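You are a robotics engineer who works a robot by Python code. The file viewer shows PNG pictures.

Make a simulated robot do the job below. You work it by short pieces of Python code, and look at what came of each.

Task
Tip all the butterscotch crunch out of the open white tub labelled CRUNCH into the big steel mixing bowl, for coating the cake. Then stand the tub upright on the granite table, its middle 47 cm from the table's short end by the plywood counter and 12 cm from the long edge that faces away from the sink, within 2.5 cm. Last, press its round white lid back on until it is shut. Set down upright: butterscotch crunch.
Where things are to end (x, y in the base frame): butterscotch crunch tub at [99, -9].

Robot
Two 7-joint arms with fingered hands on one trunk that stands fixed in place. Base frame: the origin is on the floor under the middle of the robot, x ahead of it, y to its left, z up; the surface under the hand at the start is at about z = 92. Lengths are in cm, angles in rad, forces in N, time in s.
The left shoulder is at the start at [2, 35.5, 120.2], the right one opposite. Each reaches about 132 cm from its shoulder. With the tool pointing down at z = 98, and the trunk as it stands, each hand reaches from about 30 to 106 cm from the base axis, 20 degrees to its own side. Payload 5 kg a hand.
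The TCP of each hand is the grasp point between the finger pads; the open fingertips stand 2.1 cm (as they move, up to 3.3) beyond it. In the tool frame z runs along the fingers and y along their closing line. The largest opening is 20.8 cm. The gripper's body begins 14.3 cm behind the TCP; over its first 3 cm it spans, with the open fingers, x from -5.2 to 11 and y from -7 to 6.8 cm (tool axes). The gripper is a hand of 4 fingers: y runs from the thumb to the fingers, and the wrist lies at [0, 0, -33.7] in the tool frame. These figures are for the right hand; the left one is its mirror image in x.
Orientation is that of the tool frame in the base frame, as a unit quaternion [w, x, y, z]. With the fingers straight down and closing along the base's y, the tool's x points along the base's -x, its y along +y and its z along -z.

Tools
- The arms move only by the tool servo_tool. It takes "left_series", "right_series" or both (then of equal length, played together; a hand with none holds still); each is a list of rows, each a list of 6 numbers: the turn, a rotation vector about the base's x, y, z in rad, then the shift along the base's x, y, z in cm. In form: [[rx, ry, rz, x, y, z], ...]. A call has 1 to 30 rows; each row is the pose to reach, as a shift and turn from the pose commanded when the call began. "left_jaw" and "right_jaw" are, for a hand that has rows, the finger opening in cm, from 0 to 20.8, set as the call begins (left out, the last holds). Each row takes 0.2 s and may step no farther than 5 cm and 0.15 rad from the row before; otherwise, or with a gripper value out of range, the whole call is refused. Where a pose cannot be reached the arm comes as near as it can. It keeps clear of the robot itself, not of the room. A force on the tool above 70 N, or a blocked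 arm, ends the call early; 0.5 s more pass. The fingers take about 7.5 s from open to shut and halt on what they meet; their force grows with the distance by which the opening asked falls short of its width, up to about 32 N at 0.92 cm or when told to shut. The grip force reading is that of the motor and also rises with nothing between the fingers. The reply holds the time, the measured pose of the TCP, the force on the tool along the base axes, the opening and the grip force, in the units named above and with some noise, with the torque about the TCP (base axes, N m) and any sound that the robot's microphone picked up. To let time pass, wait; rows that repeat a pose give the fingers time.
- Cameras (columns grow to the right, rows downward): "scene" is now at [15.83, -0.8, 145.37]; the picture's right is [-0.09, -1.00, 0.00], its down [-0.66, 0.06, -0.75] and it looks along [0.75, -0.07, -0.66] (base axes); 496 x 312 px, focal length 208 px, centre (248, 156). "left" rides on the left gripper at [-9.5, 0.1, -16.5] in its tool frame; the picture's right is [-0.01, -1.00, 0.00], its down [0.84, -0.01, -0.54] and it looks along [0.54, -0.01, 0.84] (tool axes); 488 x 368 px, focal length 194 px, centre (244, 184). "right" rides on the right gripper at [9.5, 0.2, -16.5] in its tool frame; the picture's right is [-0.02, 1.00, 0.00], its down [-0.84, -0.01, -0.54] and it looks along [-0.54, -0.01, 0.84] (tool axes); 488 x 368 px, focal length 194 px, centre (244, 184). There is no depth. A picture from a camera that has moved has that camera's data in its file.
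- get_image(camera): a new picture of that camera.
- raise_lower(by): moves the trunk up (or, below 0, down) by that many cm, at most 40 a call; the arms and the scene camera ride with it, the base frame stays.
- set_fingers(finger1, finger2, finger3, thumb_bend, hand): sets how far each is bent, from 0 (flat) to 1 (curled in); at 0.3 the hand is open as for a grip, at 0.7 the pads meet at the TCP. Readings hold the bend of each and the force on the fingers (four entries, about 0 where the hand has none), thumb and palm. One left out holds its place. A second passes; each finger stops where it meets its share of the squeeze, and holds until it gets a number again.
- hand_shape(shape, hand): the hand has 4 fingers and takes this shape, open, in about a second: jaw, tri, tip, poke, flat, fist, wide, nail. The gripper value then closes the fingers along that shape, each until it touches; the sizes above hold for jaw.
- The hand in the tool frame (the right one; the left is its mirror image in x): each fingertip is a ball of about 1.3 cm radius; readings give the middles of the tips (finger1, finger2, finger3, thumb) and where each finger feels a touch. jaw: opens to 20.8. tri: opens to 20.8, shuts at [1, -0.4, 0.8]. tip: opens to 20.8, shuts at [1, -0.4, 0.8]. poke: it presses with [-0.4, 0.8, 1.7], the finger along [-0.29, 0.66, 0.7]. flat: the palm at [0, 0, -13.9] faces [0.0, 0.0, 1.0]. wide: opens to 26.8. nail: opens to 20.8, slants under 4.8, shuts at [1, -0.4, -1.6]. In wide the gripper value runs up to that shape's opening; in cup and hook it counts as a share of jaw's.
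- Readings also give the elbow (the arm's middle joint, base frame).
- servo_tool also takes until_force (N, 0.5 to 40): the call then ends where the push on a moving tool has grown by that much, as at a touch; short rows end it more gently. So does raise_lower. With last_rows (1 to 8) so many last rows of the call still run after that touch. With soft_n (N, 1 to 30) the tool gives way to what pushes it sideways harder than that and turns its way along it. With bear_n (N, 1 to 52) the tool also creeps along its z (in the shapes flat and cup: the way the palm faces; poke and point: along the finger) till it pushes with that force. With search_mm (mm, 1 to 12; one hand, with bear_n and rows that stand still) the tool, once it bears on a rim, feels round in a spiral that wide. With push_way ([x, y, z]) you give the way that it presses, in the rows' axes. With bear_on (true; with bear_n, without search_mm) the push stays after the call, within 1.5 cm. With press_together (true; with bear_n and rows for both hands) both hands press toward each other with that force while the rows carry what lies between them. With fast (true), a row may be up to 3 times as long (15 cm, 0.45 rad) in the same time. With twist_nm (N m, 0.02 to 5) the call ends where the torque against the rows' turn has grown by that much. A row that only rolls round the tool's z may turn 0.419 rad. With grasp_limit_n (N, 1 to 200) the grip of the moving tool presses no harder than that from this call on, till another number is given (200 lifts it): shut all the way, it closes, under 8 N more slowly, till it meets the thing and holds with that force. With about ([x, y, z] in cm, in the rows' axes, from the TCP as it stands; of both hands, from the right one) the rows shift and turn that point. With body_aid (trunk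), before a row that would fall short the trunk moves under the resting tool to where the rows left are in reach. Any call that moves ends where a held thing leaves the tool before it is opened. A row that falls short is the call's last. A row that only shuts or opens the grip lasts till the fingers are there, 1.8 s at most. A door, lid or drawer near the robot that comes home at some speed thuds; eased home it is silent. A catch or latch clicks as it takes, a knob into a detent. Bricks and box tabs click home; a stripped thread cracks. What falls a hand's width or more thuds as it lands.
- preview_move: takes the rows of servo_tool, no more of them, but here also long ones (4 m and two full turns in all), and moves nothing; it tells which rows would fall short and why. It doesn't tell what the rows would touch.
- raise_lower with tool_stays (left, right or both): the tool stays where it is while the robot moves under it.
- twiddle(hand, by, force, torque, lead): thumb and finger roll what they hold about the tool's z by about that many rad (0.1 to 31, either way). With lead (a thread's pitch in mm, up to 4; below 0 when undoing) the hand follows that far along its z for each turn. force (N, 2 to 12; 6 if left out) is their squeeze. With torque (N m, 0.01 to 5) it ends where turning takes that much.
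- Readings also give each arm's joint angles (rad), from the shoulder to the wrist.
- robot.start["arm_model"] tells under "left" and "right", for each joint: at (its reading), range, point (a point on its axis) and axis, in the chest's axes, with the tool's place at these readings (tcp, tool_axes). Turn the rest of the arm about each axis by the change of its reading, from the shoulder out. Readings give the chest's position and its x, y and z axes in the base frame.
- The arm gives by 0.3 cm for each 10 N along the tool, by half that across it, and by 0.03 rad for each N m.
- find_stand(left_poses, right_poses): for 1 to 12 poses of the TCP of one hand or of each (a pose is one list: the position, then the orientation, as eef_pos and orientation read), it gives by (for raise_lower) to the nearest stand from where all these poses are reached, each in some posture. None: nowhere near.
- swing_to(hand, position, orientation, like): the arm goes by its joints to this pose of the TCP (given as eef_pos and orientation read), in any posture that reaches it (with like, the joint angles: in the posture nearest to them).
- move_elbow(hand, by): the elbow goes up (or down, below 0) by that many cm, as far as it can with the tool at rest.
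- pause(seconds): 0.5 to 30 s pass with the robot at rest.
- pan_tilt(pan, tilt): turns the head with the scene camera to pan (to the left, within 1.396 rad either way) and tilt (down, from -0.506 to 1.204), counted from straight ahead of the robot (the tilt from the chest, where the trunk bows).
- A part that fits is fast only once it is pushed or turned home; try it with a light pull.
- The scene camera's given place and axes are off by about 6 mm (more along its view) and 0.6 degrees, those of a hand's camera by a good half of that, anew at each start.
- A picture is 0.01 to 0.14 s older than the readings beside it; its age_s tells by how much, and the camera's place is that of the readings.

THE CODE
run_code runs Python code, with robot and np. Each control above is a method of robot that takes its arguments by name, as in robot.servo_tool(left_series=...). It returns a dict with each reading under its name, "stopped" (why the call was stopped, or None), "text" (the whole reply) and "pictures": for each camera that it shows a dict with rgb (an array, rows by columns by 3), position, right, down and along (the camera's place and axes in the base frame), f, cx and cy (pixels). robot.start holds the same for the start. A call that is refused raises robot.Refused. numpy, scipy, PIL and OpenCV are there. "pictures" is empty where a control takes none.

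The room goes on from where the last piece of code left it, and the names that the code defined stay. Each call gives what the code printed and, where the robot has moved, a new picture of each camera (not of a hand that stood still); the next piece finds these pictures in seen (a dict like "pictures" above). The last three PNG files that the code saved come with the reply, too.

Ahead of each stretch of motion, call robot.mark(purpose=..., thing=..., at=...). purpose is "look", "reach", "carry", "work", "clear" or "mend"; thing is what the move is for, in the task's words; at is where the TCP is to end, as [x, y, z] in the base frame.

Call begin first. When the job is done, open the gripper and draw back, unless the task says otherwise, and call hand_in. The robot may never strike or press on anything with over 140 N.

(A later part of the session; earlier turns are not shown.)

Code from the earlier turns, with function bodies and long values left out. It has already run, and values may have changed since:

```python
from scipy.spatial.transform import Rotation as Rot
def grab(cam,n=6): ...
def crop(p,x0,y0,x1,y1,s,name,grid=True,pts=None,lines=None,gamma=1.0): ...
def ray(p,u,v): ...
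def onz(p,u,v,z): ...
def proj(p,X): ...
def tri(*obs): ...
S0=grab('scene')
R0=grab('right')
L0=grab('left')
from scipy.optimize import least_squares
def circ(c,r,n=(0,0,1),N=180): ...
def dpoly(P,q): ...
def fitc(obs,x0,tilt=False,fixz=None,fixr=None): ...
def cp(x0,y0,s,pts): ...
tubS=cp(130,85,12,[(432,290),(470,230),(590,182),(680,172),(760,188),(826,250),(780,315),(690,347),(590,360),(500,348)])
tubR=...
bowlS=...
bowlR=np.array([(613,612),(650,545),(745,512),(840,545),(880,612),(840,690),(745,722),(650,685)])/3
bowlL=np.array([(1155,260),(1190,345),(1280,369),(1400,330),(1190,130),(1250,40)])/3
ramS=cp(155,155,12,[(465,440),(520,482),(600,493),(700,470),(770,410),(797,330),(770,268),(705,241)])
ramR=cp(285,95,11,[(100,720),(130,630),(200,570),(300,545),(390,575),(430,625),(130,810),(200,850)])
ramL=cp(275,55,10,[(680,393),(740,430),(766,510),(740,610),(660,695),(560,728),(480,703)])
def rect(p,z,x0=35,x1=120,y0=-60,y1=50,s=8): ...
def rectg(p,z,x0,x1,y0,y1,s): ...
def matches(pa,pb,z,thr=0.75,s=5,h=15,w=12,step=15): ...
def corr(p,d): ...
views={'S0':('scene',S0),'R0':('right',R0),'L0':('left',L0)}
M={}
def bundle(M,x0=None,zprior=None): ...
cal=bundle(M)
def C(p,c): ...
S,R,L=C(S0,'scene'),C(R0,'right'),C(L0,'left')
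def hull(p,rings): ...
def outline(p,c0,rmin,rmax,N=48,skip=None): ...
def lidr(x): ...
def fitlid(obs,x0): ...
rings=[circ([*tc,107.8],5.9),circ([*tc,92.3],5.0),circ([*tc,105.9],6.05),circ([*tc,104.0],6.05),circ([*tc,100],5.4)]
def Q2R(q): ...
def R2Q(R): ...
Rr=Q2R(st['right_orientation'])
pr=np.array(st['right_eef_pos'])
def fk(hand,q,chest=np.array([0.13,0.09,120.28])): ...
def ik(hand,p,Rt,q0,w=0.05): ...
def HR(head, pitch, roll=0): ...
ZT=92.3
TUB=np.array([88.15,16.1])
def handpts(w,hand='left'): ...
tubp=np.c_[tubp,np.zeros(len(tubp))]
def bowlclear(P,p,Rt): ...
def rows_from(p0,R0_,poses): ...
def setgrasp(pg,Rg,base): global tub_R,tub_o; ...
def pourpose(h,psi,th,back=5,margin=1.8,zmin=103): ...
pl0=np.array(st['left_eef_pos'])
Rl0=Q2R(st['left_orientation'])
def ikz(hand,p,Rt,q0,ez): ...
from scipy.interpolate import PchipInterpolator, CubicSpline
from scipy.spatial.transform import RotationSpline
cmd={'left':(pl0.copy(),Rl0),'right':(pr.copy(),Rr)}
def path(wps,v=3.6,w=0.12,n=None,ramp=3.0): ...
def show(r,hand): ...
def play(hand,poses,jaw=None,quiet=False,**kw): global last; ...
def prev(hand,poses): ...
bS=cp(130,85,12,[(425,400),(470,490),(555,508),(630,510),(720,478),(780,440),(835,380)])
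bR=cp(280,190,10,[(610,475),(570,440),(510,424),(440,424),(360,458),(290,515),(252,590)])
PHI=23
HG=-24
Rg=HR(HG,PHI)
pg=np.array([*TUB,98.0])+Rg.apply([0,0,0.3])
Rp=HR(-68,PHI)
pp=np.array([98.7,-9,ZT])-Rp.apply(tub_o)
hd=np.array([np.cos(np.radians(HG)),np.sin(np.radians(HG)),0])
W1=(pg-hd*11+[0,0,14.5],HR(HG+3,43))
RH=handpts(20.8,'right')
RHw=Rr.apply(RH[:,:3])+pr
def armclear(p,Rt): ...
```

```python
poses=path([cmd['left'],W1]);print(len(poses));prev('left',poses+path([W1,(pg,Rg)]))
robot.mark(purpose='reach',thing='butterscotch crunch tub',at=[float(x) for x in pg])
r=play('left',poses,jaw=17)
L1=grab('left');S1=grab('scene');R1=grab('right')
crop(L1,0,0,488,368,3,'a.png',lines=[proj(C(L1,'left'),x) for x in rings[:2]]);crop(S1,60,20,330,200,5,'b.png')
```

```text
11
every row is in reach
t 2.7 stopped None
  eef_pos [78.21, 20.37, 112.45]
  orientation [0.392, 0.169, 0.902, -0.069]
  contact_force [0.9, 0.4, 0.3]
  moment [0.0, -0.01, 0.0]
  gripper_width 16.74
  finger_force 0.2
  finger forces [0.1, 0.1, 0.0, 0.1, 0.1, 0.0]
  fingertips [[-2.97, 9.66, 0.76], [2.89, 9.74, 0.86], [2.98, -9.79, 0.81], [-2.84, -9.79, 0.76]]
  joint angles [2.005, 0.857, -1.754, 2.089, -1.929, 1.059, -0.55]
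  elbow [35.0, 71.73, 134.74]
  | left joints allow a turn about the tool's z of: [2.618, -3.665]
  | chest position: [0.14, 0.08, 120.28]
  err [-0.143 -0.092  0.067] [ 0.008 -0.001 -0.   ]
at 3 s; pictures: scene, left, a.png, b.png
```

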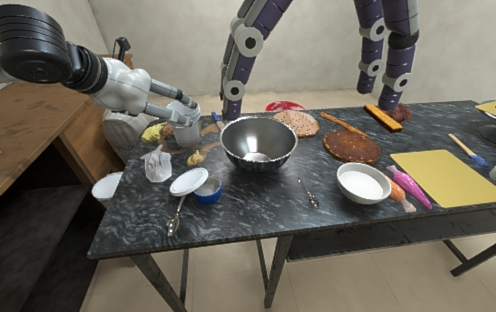

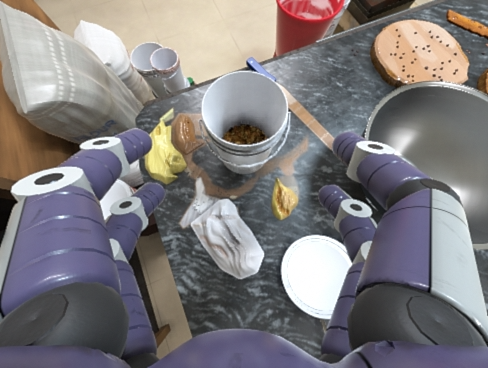

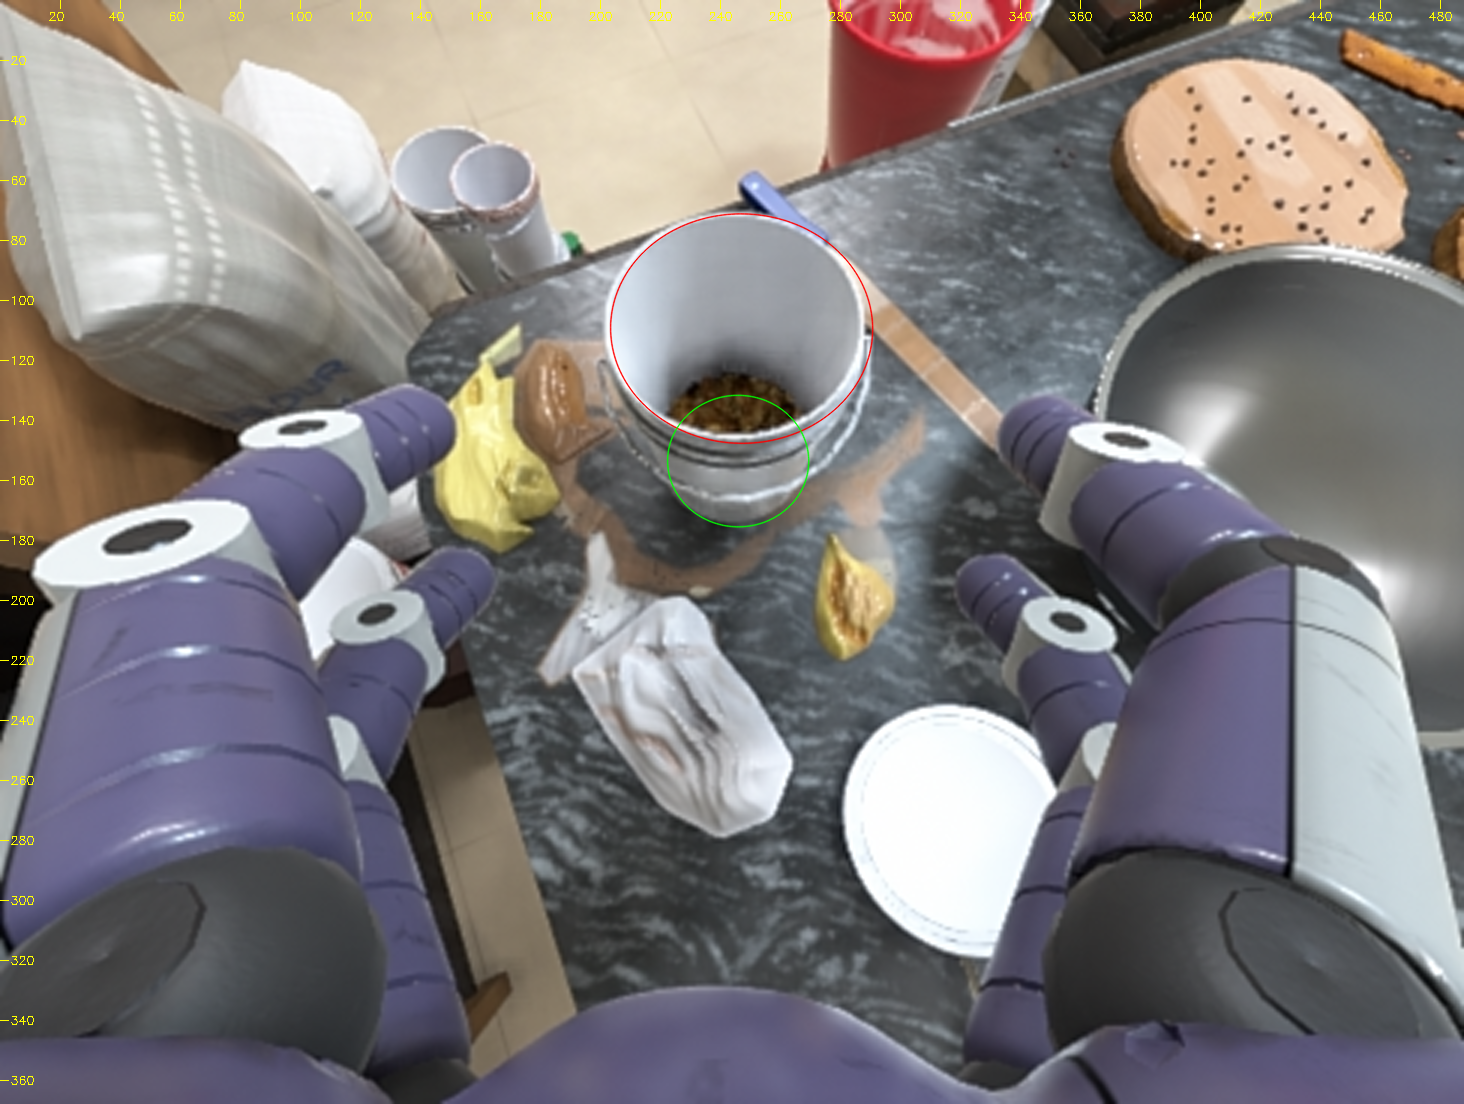

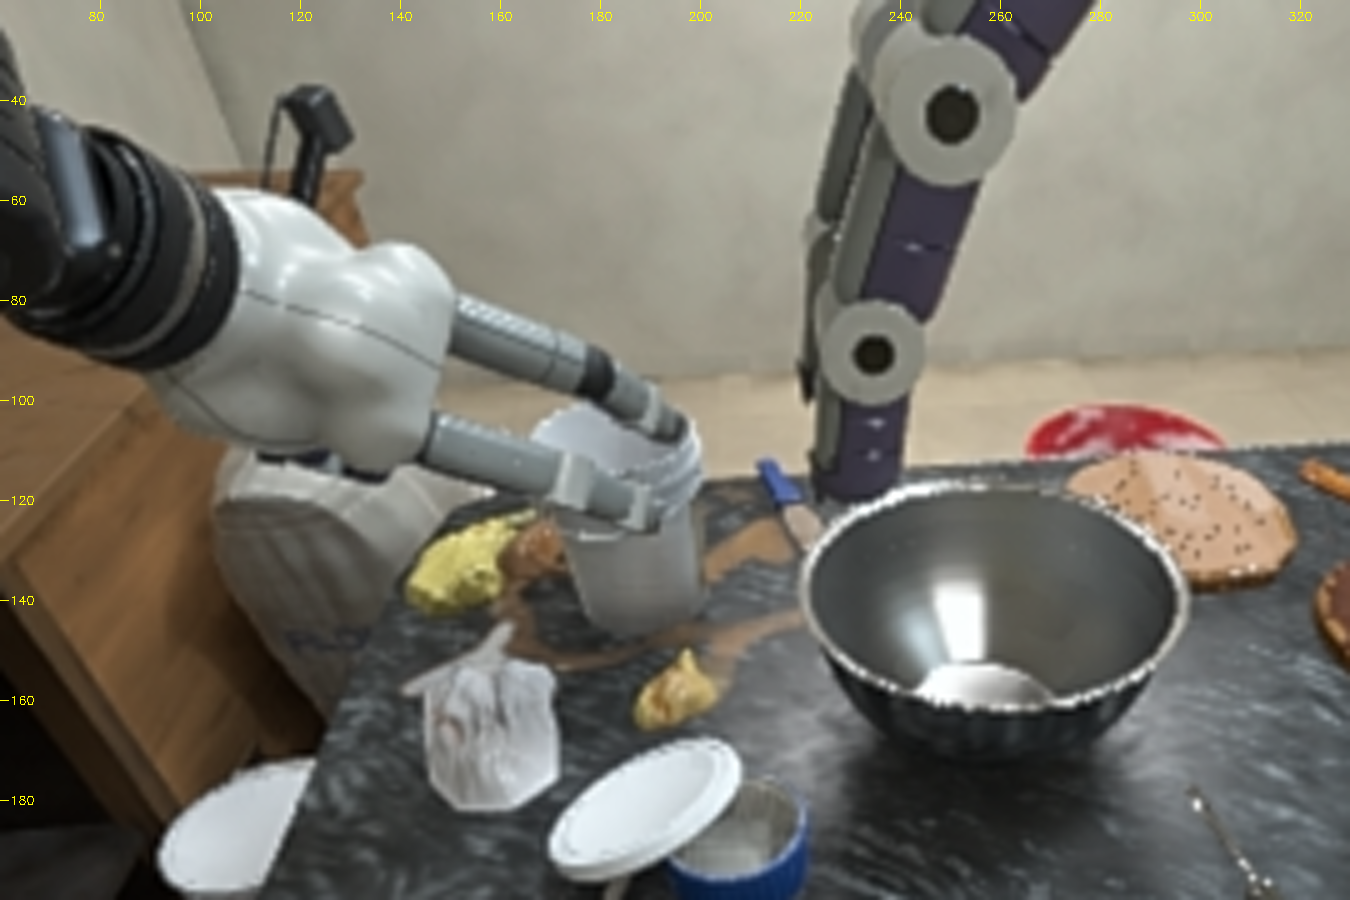

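```python
views['L1']=('left',L1)
for a,b in[('L1','R0'),('L1','S0'),('L1','L0')]:
    M[a,b]=matches(C(views[a][1],views[a][0]),C(views[b][1],views[b][0]),92.3,w=6);print(a,b,len(M[a,b]))
cal=bundle(M,cal);print(cal[:18].reshape(3,6),cal[18])
S,R,L,La=C(S0,'scene'),C(R0,'right'),C(L0,'left'),C(L1,'left')
crop(La,190,60,305,185,9,'a.png');crop(La,125,0,440,150,4,'b.png');crop(La,270,225,370,330,9,'c.png',gamma=2)
print([robot.get_image(camera='left')['pictures']['left']['position'] for i in range(3)])
```

```text
L1 R0 7
L1 S0 3
L1 L0 5
rms 0.6805265742006892 sd [0.002 0.003 0.002 0.214 0.226 0.175 0.002 0.003 0.002 0.188 0.194 0.133 0.003 0.002 0.002 0.183 0.184 0.12  0.213]
[[ 0.005  0.011 -0.01   0.105  0.1    0.61 ]
 [-0.     0.002 -0.    -0.139 -0.006  0.083]
 [-0.    -0.002 -0.    -0.244 -0.017 -0.018]] 91.9052743670265
[array([ 72.95,  22.12, 130.8 ]), array([ 72.95,  22.12, 130.8 ]), array([ 72.95,  22.12, 130.8 ])]
at 3 s; pictures: a.png, b.png, c.png
```

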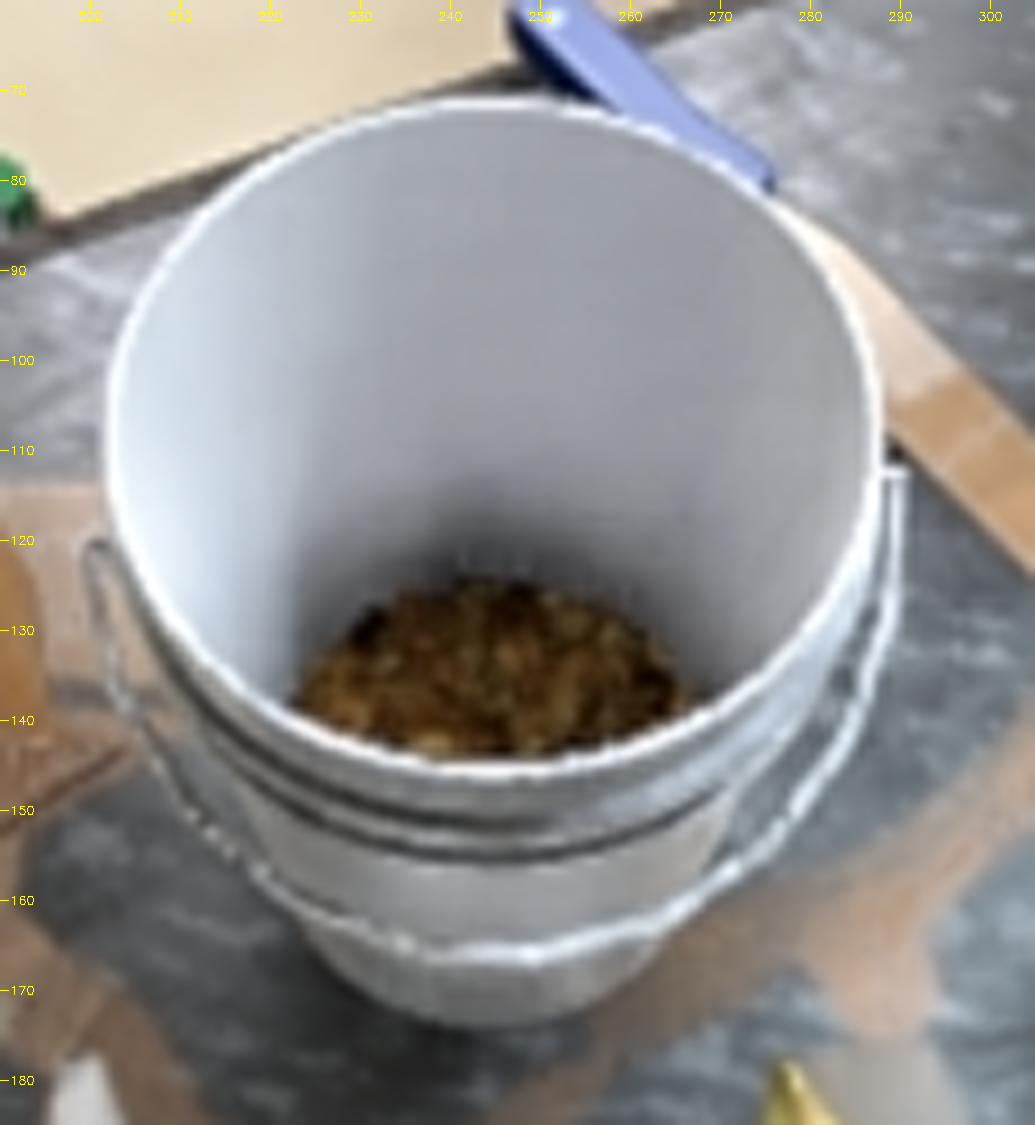

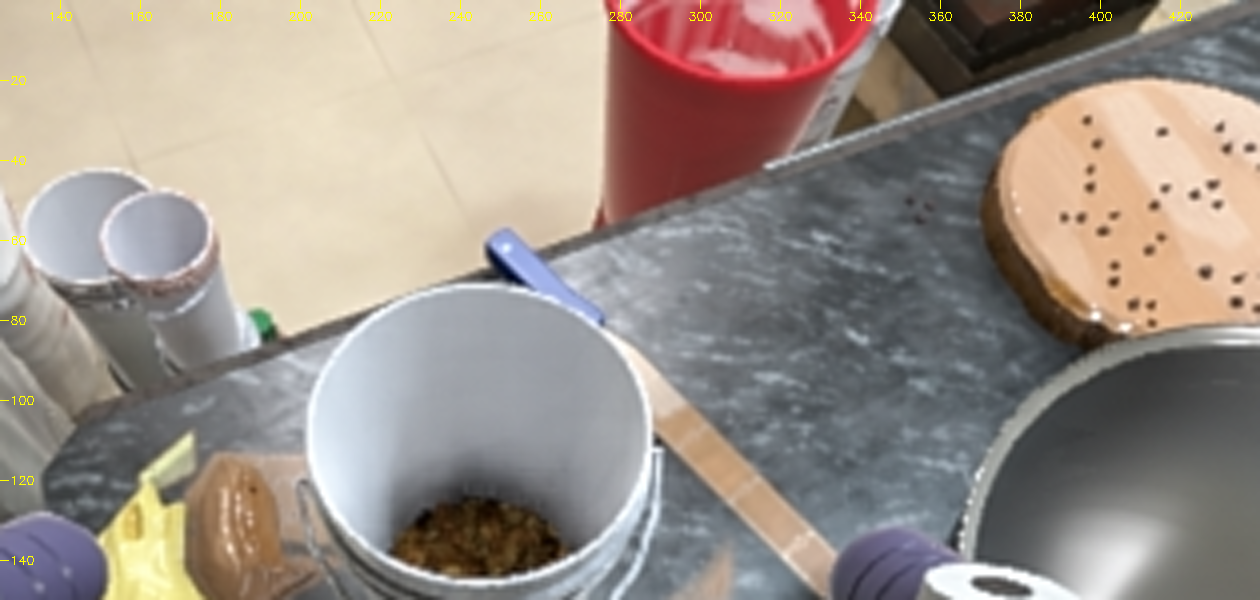

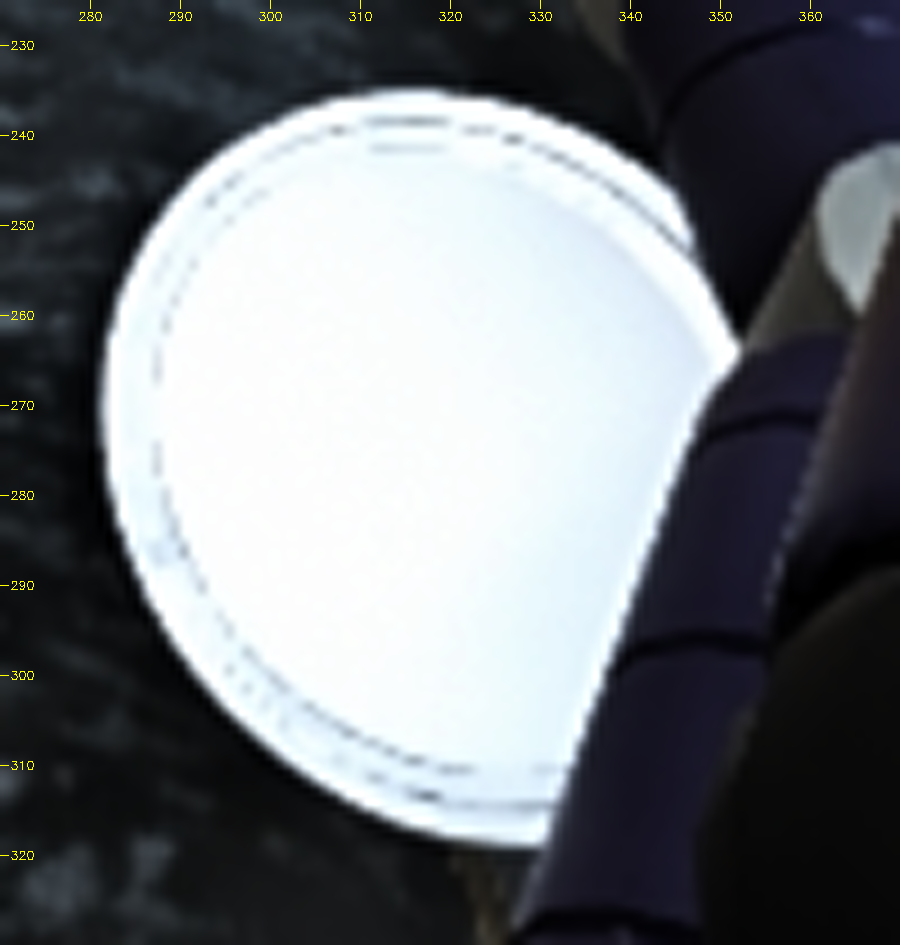

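```python
ZT=91.95
tubL=cp(190,60,9,[(104,430),(125,330),(200,210),(330,125),(480,95),(620,113),(760,192),(850,300),(883,440),(850,580),(760,695),(620,762),(490,777),(350,752),(220,675),(135,560)])
print('rim',fitc([(S,tubS),(R,tubR),(La,tubL)],[88,16,107,6]))
baseL=cp(190,60,9,[(325,965),(390,1010),(480,1026),(570,1012),(640,968)])
print('base',fitc([(La,baseL),(S,cp(130,85,12,[(575,700),(620,735),(680,747),(760,730),(830,690)]))],[88,16,92,4.8],fixz=ZT))
bL=cp(190,60,9,[(92,560),(115,690),(205,820),(320,915),(440,950),(530,953),(650,922),(770,845),(858,720),(895,580),(897,480)])
print('bail',fitc([(S,bS),(R,bR),(La,bL)],[88.1,16.1,104.5,6.8,-.3,0],tilt=True))
print('hinges',onz(La,200.5,120.5,104.8),onz(La,289.7,112.5,104.8))
bowlLa=np.array([(1094,400),(1120,325),(1200,263),(1290,244),(1400,258),(1460,287),(1440,745)])/3
print('bowl',fitc([(S,bowlS),(R,bowlR),(L,bowlL),(La,bowlLa)],[72,-10,104,13]))
print('ram',fitc([(S,ramS),(R,ramR),(L,ramL)],[58,8,97,4.5]))
far=[onz(La,125+u/4,v/4,ZT) for u,v in[(130,390),(300,332),(600,230),(760,172),(1000,85),(1190,15)]];print(np.array(far))
lef=[onz(La,u/3,v/3,ZT) for u,v in[(470,690),(520,840),(575,1000)]]+[onz(L,u/3,v/3,ZT) for u,v in[(676,20),(680,250),(683,450)]];print(np.array(lef))
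print('spatula',onz(La,252,58,94),onz(La,275,80,93),onz(La,330,143,92.2))
print('blobs',onz(La,190,150,93),onz(La,165,180,93),onz(La,200,178,92.5))
```

```text
rim (array([ 88.91,  16.25, 107.32,   6.  ]), 0.33)
base (array([88.93, 16.43, 92.  ,  5.05]), 0.25)
bail (array([ 88.54,  16.41, 104.41,   6.85,  -0.25,   0.13]), 0.33)
hinges [ 90.706  22.71  104.8  ] [ 87.279   9.572 104.8  ]
bowl (array([ 72.59, -10.4 , 104.2 ,  13.05]), 0.58)
ram (array([59.17,  6.9 , 96.43,  4.45]), 0.26)
[[108.65   30.459  91.95 ]
 [109.034  20.019  91.95 ]
 [109.729   0.44   91.95 ]
 [110.383 -10.784  91.95 ]
 [111.423 -28.64   91.95 ]
 [112.39  -43.782  91.95 ]]
[[79.504 38.023 91.95 ]
 [69.734 37.361 91.95 ]
 [60.447 36.643 91.95 ]
 [79.099 37.546 91.95 ]
 [63.343 36.79  91.95 ]
 [43.832 35.906 91.95 ]]
spatula [109.534   6.691  94.   ] [102.787   3.52   93.   ] [84.237 -1.768 92.2  ]
blobs [92.828 27.017 93.   ] [88.315 33.607 93.   ] [86.426 26.928 92.5  ]
at 3 s; pictures: none, as the robot has not moved
```

```python
TUB=np.array([88.85,16.3]);TH=15.35;BOWL=np.array([72.55,-10.4]);HG=-22
Rg=HR(HG,PHI);pg=np.array([*TUB,97.8])+Rg.apply([0,0,-0.3])
hd=np.array([np.cos(np.radians(HG)),np.sin(np.radians(HG)),0])
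poses=path([cmd['left'],(pg-hd*5+[0,0,3.2],HR(HG,27)),(pg,Rg)],v=2.8);print(len(poses));prev('left',poses)
robot.mark(purpose='reach',thing='butterscotch crunch tub',at=[float(x) for x in pg])
r=play('left',poses,jaw=14.6)
L2=grab('left');S2=grab('scene');R2=grab('right')
rings=[circ([*TUB,ZT+TH],5.97),circ([*TUB,ZT],5.0)]
crop(L2,0,0,488,368,3,'a.png',lines=[proj(C(L2,'left'),x) for x in rings]);crop(S2,60,60,300,220,5,'b.png')
```

```text
9
every row is in reach
t 5.1 stopped None
  eef_pos [88.4, 16.41, 97.86]
  orientation [0.541, 0.16, 0.819, -0.104]
  contact_force [-0.1, 0.0, 0.0]
  moment [-0.02, -0.08, 0.07]
  gripper_width 14.19
  finger_force 0.1
  finger forces [0.0, 0.0, 0.0, 0.1, 0.1, 0.1]
  fingertips [[-2.89, 8.55, 0.89], [2.89, 8.51, 0.86], [2.95, -8.66, 0.91], [-2.86, -8.62, 0.89]]
  joint angles [1.578, 0.808, -1.768, 2.011, -2.829, 0.819, -0.143]
  elbow [39.81, 70.08, 119.84]
  | left joints allow a turn about the tool's z of: [2.967, -4.538]
  | chest position: [0.11, 0.09, 120.23]
  err [-0.194  0.007 -0.057] [ 0.003  0.001 -0.   ]
at 5 s; pictures: scene, left, a.png, b.png
```

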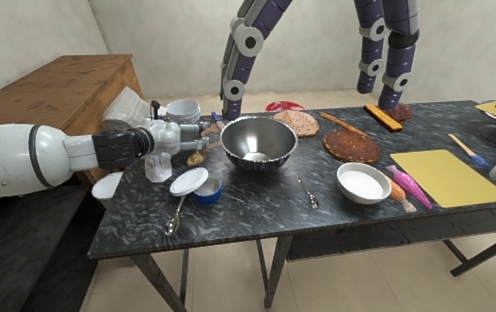

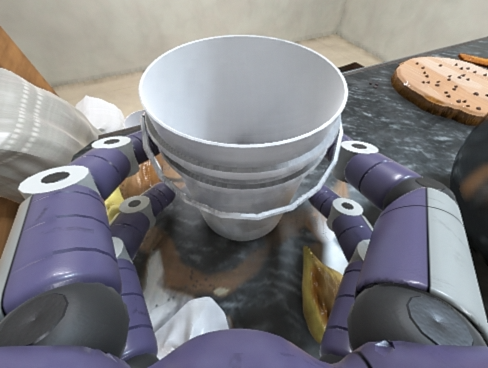

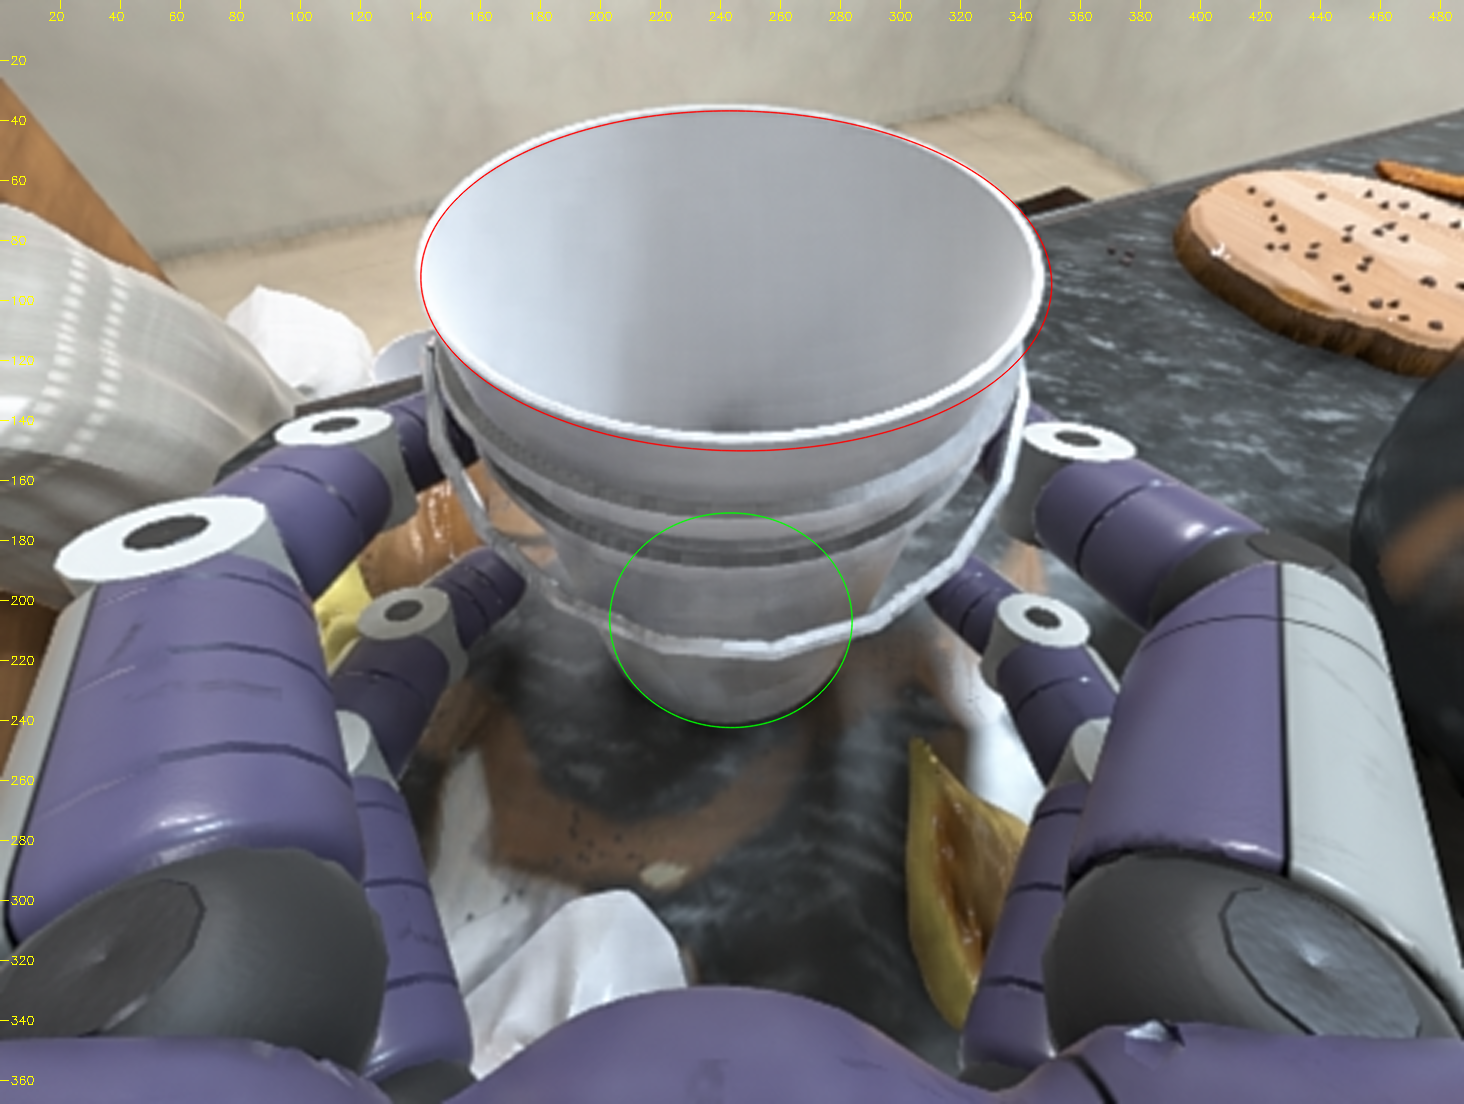

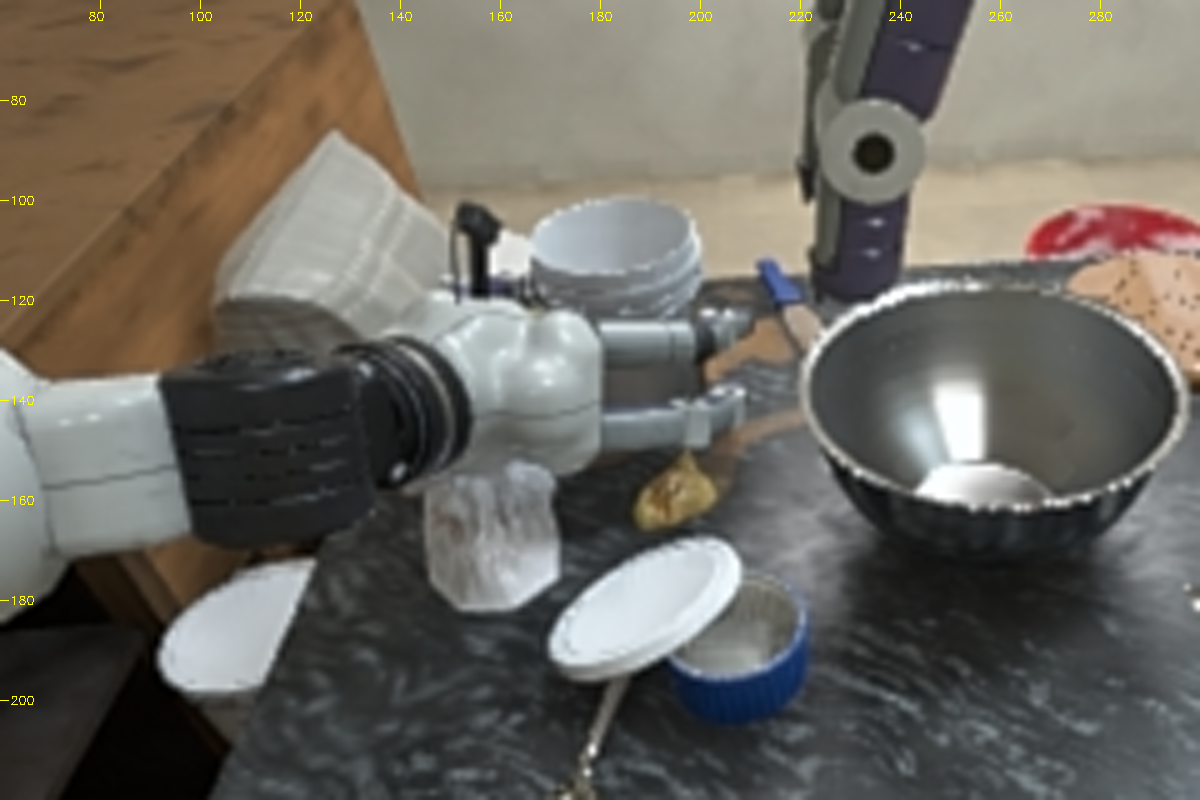

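```python
r=play('left',[cmd['left']],jaw=0,grasp_limit_n=16)
L3=grab('left')
crop(L3,0,0,488,368,3,'a.png',lines=[proj(C(L3,'left'),x) for x in rings])
```

```text
t 7.7 stopped None
  eef_pos [88.45, 16.31, 97.96]
  orientation [0.542, 0.16, 0.818, -0.104]
  contact_force [0.0, -0.7, 0.5]
  moment [0.05, 0.0, -0.01]
  gripper_width 9.82
  finger_force 15.8
  finger forces [13.9, 13.7, 13.1, 0.0, 14.3, 0.1]
  fingertips [[-2.9, 6.19, 0.75], [2.87, 6.06, 0.84], [2.87, -6.04, 0.76], [-2.92, -6.33, 0.84]]
  joint angles [1.578, 0.808, -1.768, 2.011, -2.833, 0.819, -0.141]
  elbow [39.81, 70.08, 119.84]
  | left_mean force: [0.16, -0.07, -0.16]
  | left_touch: [[-3.0, 5.17, 0.67], [2.84, 5.07, 0.94], [2.78, -4.9, 0.77], [-2.84, -5.45, -0.1]]
  | right_mean force: [-0.11, 0.05, -0.04]
  | left joints allow a turn about the tool's z of: [2.967, -4.538]
  | chest position: [0.14, 0.09, 120.23]
  err [-0.144 -0.093  0.043] [ 0.003 -0.002 -0.   ]
at 8 s; pictures: scene, left, a.png
```

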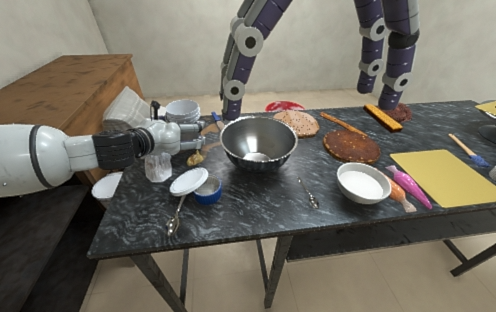

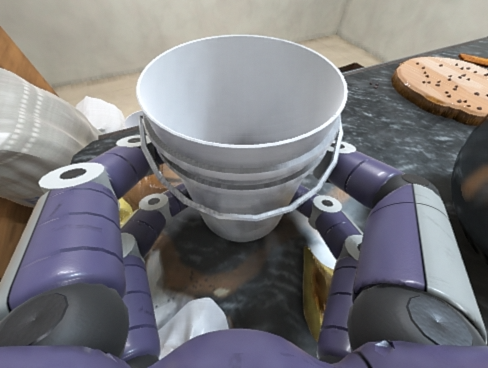

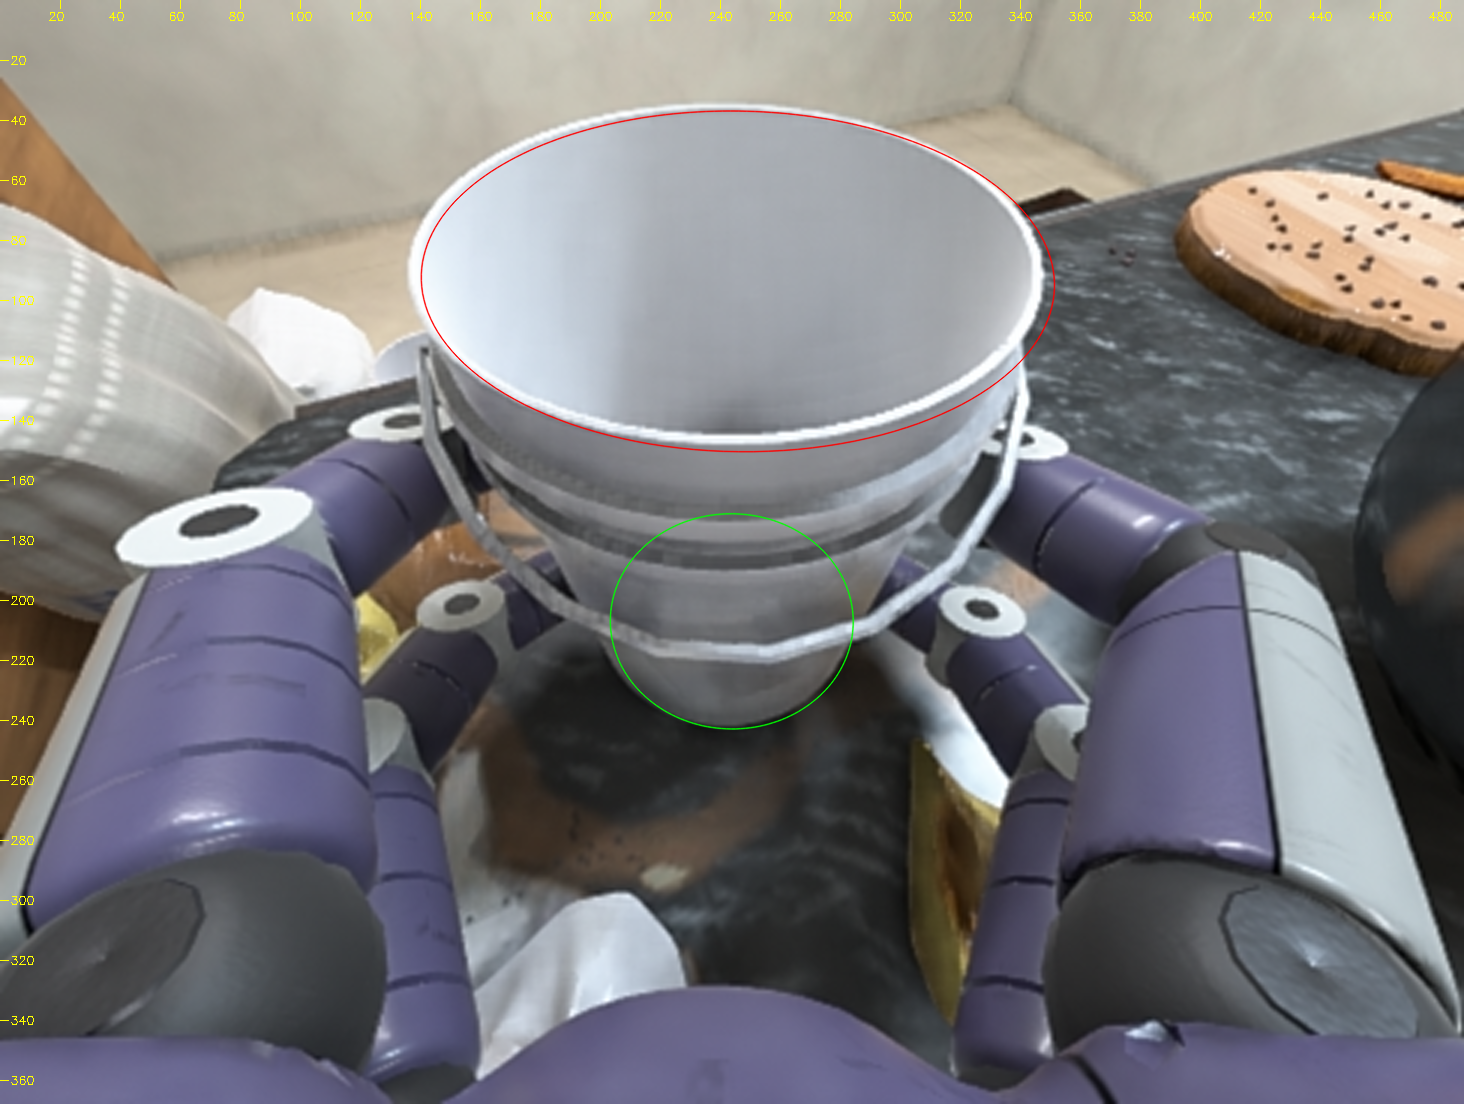

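```python
prof=np.array([[0,ZT+.3],[5.6,ZT+.3],[9,ZT+3],[11.3,ZT+7],[12.4,104.1],[13.05,104.3]])
setgrasp(pg,Rg,[88.95,16.4,ZT])
HP=-88
PW=[]
for th,psi in[(62,16),(80,14),(95,12),(110,10),(125,8),(140,7),(156,5)]:
    p,Rt,z,tilt,dd=pourpose(HP,psi,-th,back=4.8,margin=2.0);PW.append((p,Rt));print(th,p,'lipz',z,'tilt',round(tilt),'dir',round(dd))
for (p,_),z in zip(PW,[114.3,114.6,115,115.2,115.3,115.7,117.2]):p[2]=z
carry=path([cmd['left'],(pg+[-1,-0.8,7],HR(-26,23)),(np.array([81,8,113]),HR(-45,23,-8)),(np.array([67,-6,115]),HR(-72,20,-32)),PW[0]],v=3.6,w=0.11)
pour=path(PW,v=3,w=0.06,n=30,ramp=2)
A=np.vstack([handpts(10),np.c_[tub_R.apply(tubp[:,:3])+tub_o,tubp[:,3]]])
print(len(carry),[round(bowlclear(A,*x),1) for x in carry]);print([round(armclear(*x),1) for x in carry])
print(len(pour),[round(bowlclear(A,*x),1) for x in pour]);print([round(armclear(*x),1) for x in pour])
prev('left',carry);prev('left',carry[1::2]+pour[1::2])
```

```text
62 [ 57.394 -15.433 114.256] lipz 114.0 tilt 58 dir 20
80 [ 58.21  -16.033 113.797] lipz 110.25 tilt 76 dir 23
95 [ 59.608 -16.25  114.825] lipz 108.75 tilt 90 dir 26
110 [ 61.546 -16.166 115.214] lipz 107.0 tilt 104 dir 29
125 [ 63.889 -15.81  114.83 ] lipz 105.0 tilt 118 dir 33
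140 [ 66.442 -15.376 115.311] lipz 104.5 tilt 131 dir 41
156 [ 69.212 -14.615 117.249] lipz 106.0 tilt 143 dir 53
18 [np.float64(8.7), np.float64(8.9), np.float64(8.6), np.float64(7.3), np.float64(5.3), np.float64(4.5), np.float64(3.6), np.float64(3.6), np.float64(3.2), np.float64(3.1), np.float64(4.0), np.float64(4.5), np.float64(4.3), np.float64(3.7), np.float64(2.8), np.float64(1.9), np.float64(1.9), np.float64(2.4)]
[np.float64(29.0), np.float64(28.2), np.float64(27.3), np.float64(26.8), np.float64(24.9), np.float64(23.3), np.float64(21.9), np.float64(20.4), np.float64(18.3), np.float64(15.9), np.float64(13.7), np.float64(11.6), np.float64(9.8), np.float64(8.2), np.float64(6.9), np.float64(5.9), np.float64(5.4), np.float64(5.2)]
30 [np.float64(2.5), np.float64(2.7), np.float64(2.9), np.float64(3.2), np.float64(3.3), np.float64(3.1), np.float64(2.9), np.float64(2.8), np.float64(2.7), np.float64(2.7), np.float64(2.6), np.float64(2.5), np.float64(2.5), np.float64(2.5), np.float64(2.5), np.float64(2.5), np.float64(2.5), np.float64(2.6), np.float64(2.7), np.float64(2.8), np.float64(3.0), np.float64(3.2), np.float64(2.8), np.float64(2.6), np.float64(2.3), np.float64(2.1), np.float64(2.1), np.float64(2.1), np.float64(2.1), np.float64(2.2)]
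[np.float64(5.1), np.float64(4.9), np.float64(4.8), np.float64(4.7), np.float64(4.7), np.float64(4.8), np.float64(5.0), np.float64(5.3), np.float64(5.6), np.float64(6.1), np.float64(6.7), np.float64(7.3), np.float64(8.0), np.float64(8.7), np.float64(9.6), np.float64(10.4), np.float64(11.2), np.float64(11.9), np.float64(12.6), np.float64(13.1), np.float64(13.6), np.float64(13.9), np.float64(14.2), np.float64(14.3), np.float64(14.2), np.float64(14.2), np.float64(14.2), np.float64(14.2), np.float64(14.3), np.float64(14.3)]
every row is in reach
every row is in reach
at 8 s; pictures: scene
```

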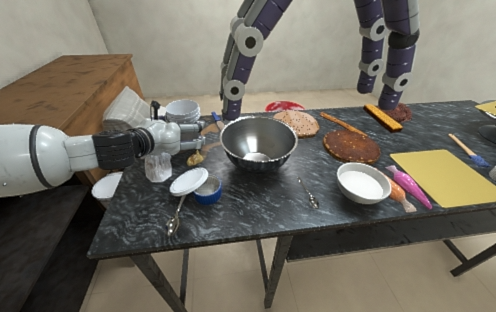

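```python
for (p,_),z in zip(PW,[115.2,115.2,115.2,115.3,115.4,115.8,117.3]):p[2]=z
carry=path([cmd['left'],(pg+[-1,-0.8,7],HR(-26,23)),(np.array([81,8,113.8]),HR(-45,23,-8)),(np.array([67,-6,116]),HR(-72,21,-32)),PW[0]],v=3.4,w=0.11)
robot.mark(purpose='carry',thing='butterscotch crunch tub',at=[float(x) for x in PW[0][0]])
r=play('left',carry)
L4=grab('left');S4=grab('scene');R4=grab('right')
def tubrings(p,Rt):
    a=(Rt*tub_R).apply([0,0,1]);o=p+Rt.apply(tub_o);return [circ(o+a*TH,5.95,a),circ(o,5,a),circ([*BOWL,104.25],13)]
crop(L4,0,0,488,368,2,'a.png',lines=[proj(C(L4,'left'),x) for x in tubrings(*cmd['left'])]);crop(S4,130,60,380,240,4,'b.png',lines=[proj(C(S4,'scene'),x) for x in tubrings(*cmd['left'])]);crop(R4,130,100,380,300,4,'c.png',lines=[proj(C(R4,'right'),x) for x in tubrings(*cmd['left'])])
```

```text
t 12.1 stopped None
  eef_pos [57.3, -15.35, 115.03]
  orientation [0.155, 0.181, 0.779, -0.58]
  contact_force [0.3, 0.1, -1.6]
  moment [0.02, -0.04, -0.03]
  gripper_width 9.81
  finger_force 15.9
  finger forces [16.3, 15.7, 14.1, 0.0, 15.6, 0.1]
  fingertips [[-2.9, 6.19, 0.75], [2.87, 6.06, 0.84], [2.87, -6.04, 0.76], [-2.92, -6.33, 0.84]]
  joint angles [1.7, 0.634, -1.628, 2.046, -1.014, 0.283, -0.965]
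  elbow [45.53, 62.66, 125.72]
  | left_touch: [[-2.92, 5.23, 0.68], [2.81, 5.21, 0.91], [2.74, -4.95, 0.92], [-2.94, -5.47, -0.15]]
  | left joints allow a turn about the tool's z of: [2.269, -6.109]
  | chest position: [0.15, 0.09, 120.29]
  err [-0.094  0.083 -0.17 ] [ 0.004 -0.001 -0.002]
at 13 s; pictures: scene, left, a.png, b.png, c.png
```

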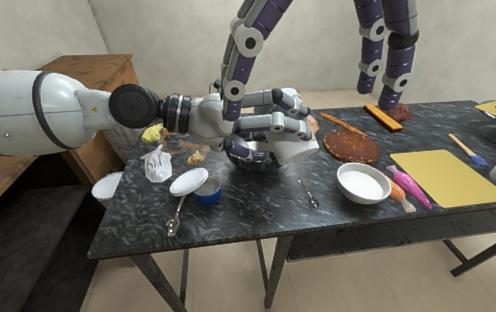

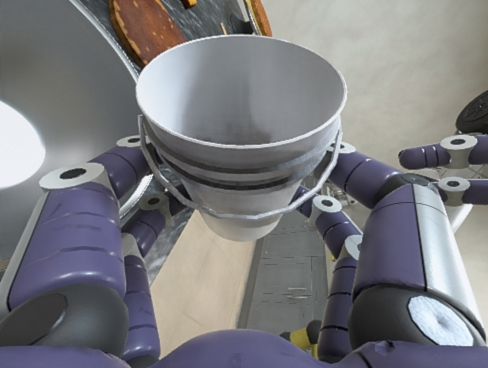

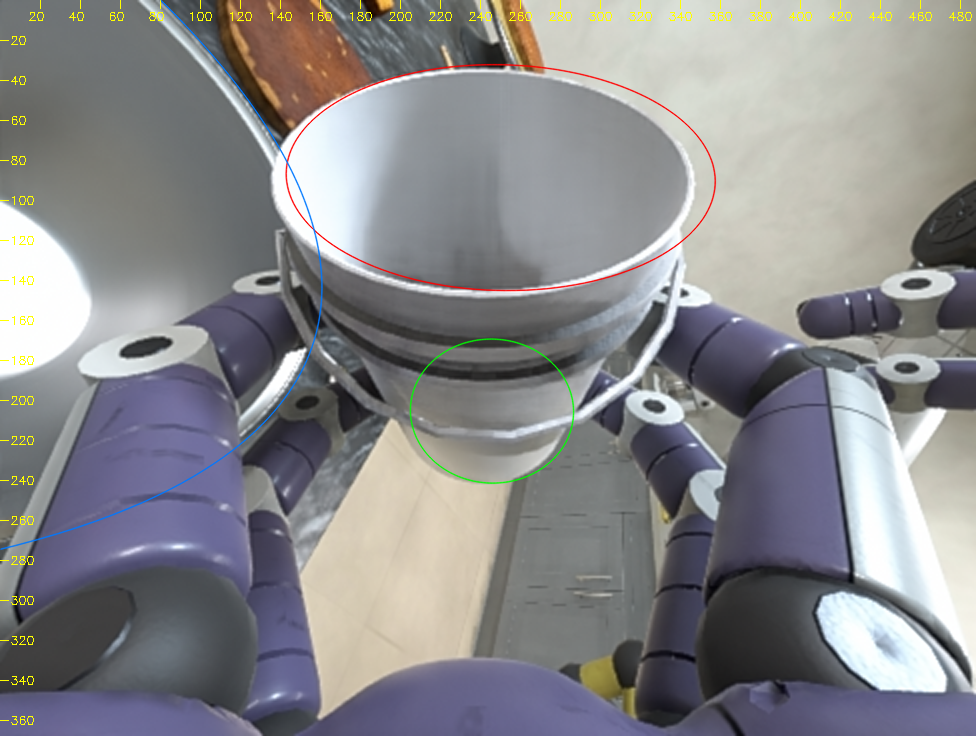

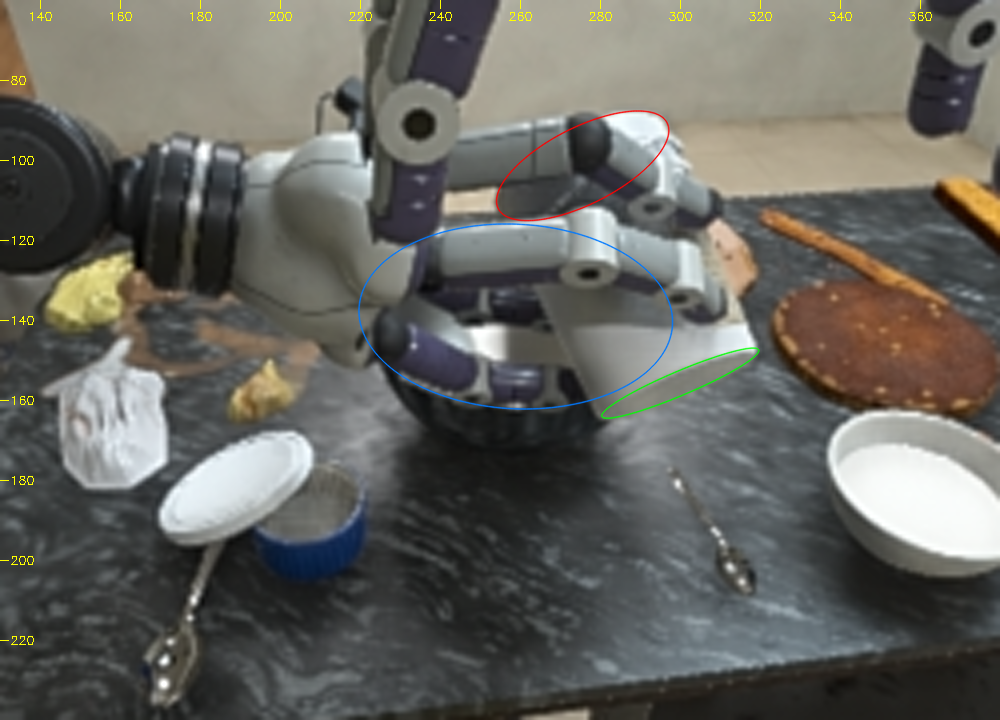

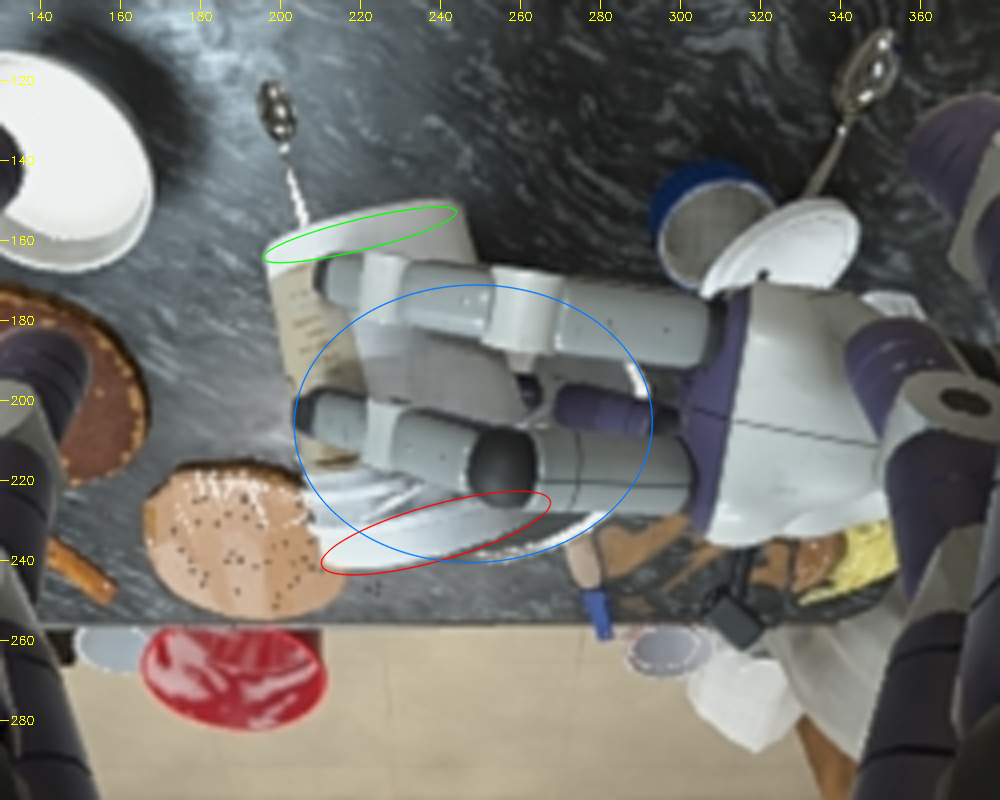

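```python
ths=np.array([62,80,95,110,125,140,156]);fp=PchipInterpolator(ths,np.array([p for p,_ in PW]));fr=RotationSpline(ths,Rot.concatenate([r for _,r in PW]))
st_=np.array([2.5,4.5,5.5,5.5,5,4,3.3]+[2.55]*17+[3,3.6,4,4,3.6,2.2]);tt=62+np.cumsum(st_)*94/st_.sum()
pour=[(fp(t),fr(t)) for t in tt];print(len(pour),min(bowlclear(A,*x) for x in pour));prev('left',pour)
robot.mark(purpose='work',thing='butterscotch crunch into the steel mixing bowl',at=[float(x) for x in PW[-1][0]])
r=play('left',pour)
L5=grab('left');S5=grab('scene');R5=grab('right')
crop(L5,0,0,488,368,2,'a.png');crop(S5,130,60,380,240,4,'b.png');crop(R5,130,100,380,300,4,'c.png')
```

```text
30 2.142901361719617
every row is in reach
t 19.6 stopped None
  eef_pos [69.13, -14.57, 117.3]
  orientation [-0.357, -0.409, 0.612, -0.575]
  contact_force [0.3, 0.7, -0.9]
  moment [0.02, 0.03, -0.07]
  gripper_width 9.81
  finger_force 16.1
  finger forces [16.1, 15.4, 14.4, 0.1, 16.0, 0.1]
  fingertips [[-2.9, 6.19, 0.75], [2.87, 6.06, 0.84], [2.87, -6.04, 0.76], [-2.97, -6.28, 0.8]]
  joint angles [1.559, 0.592, -1.559, 1.766, -0.264, 0.372, -0.185]
  elbow [46.34, 60.63, 120.08]
  | left_touch: [[-3.0, 5.18, 0.65], [2.79, 5.24, 0.92], [2.76, -5.06, 0.96], [-2.9, -5.55, -0.1]]
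  | left joints allow a turn about the tool's z of: [3.491, -4.363]
  | chest position: [0.16, 0.09, 120.29]
  err [-0.082  0.045  0.   ] [-0.003 -0.007 -0.002]
at 20 s; pictures: scene, left, a.png, b.png, c.png
```

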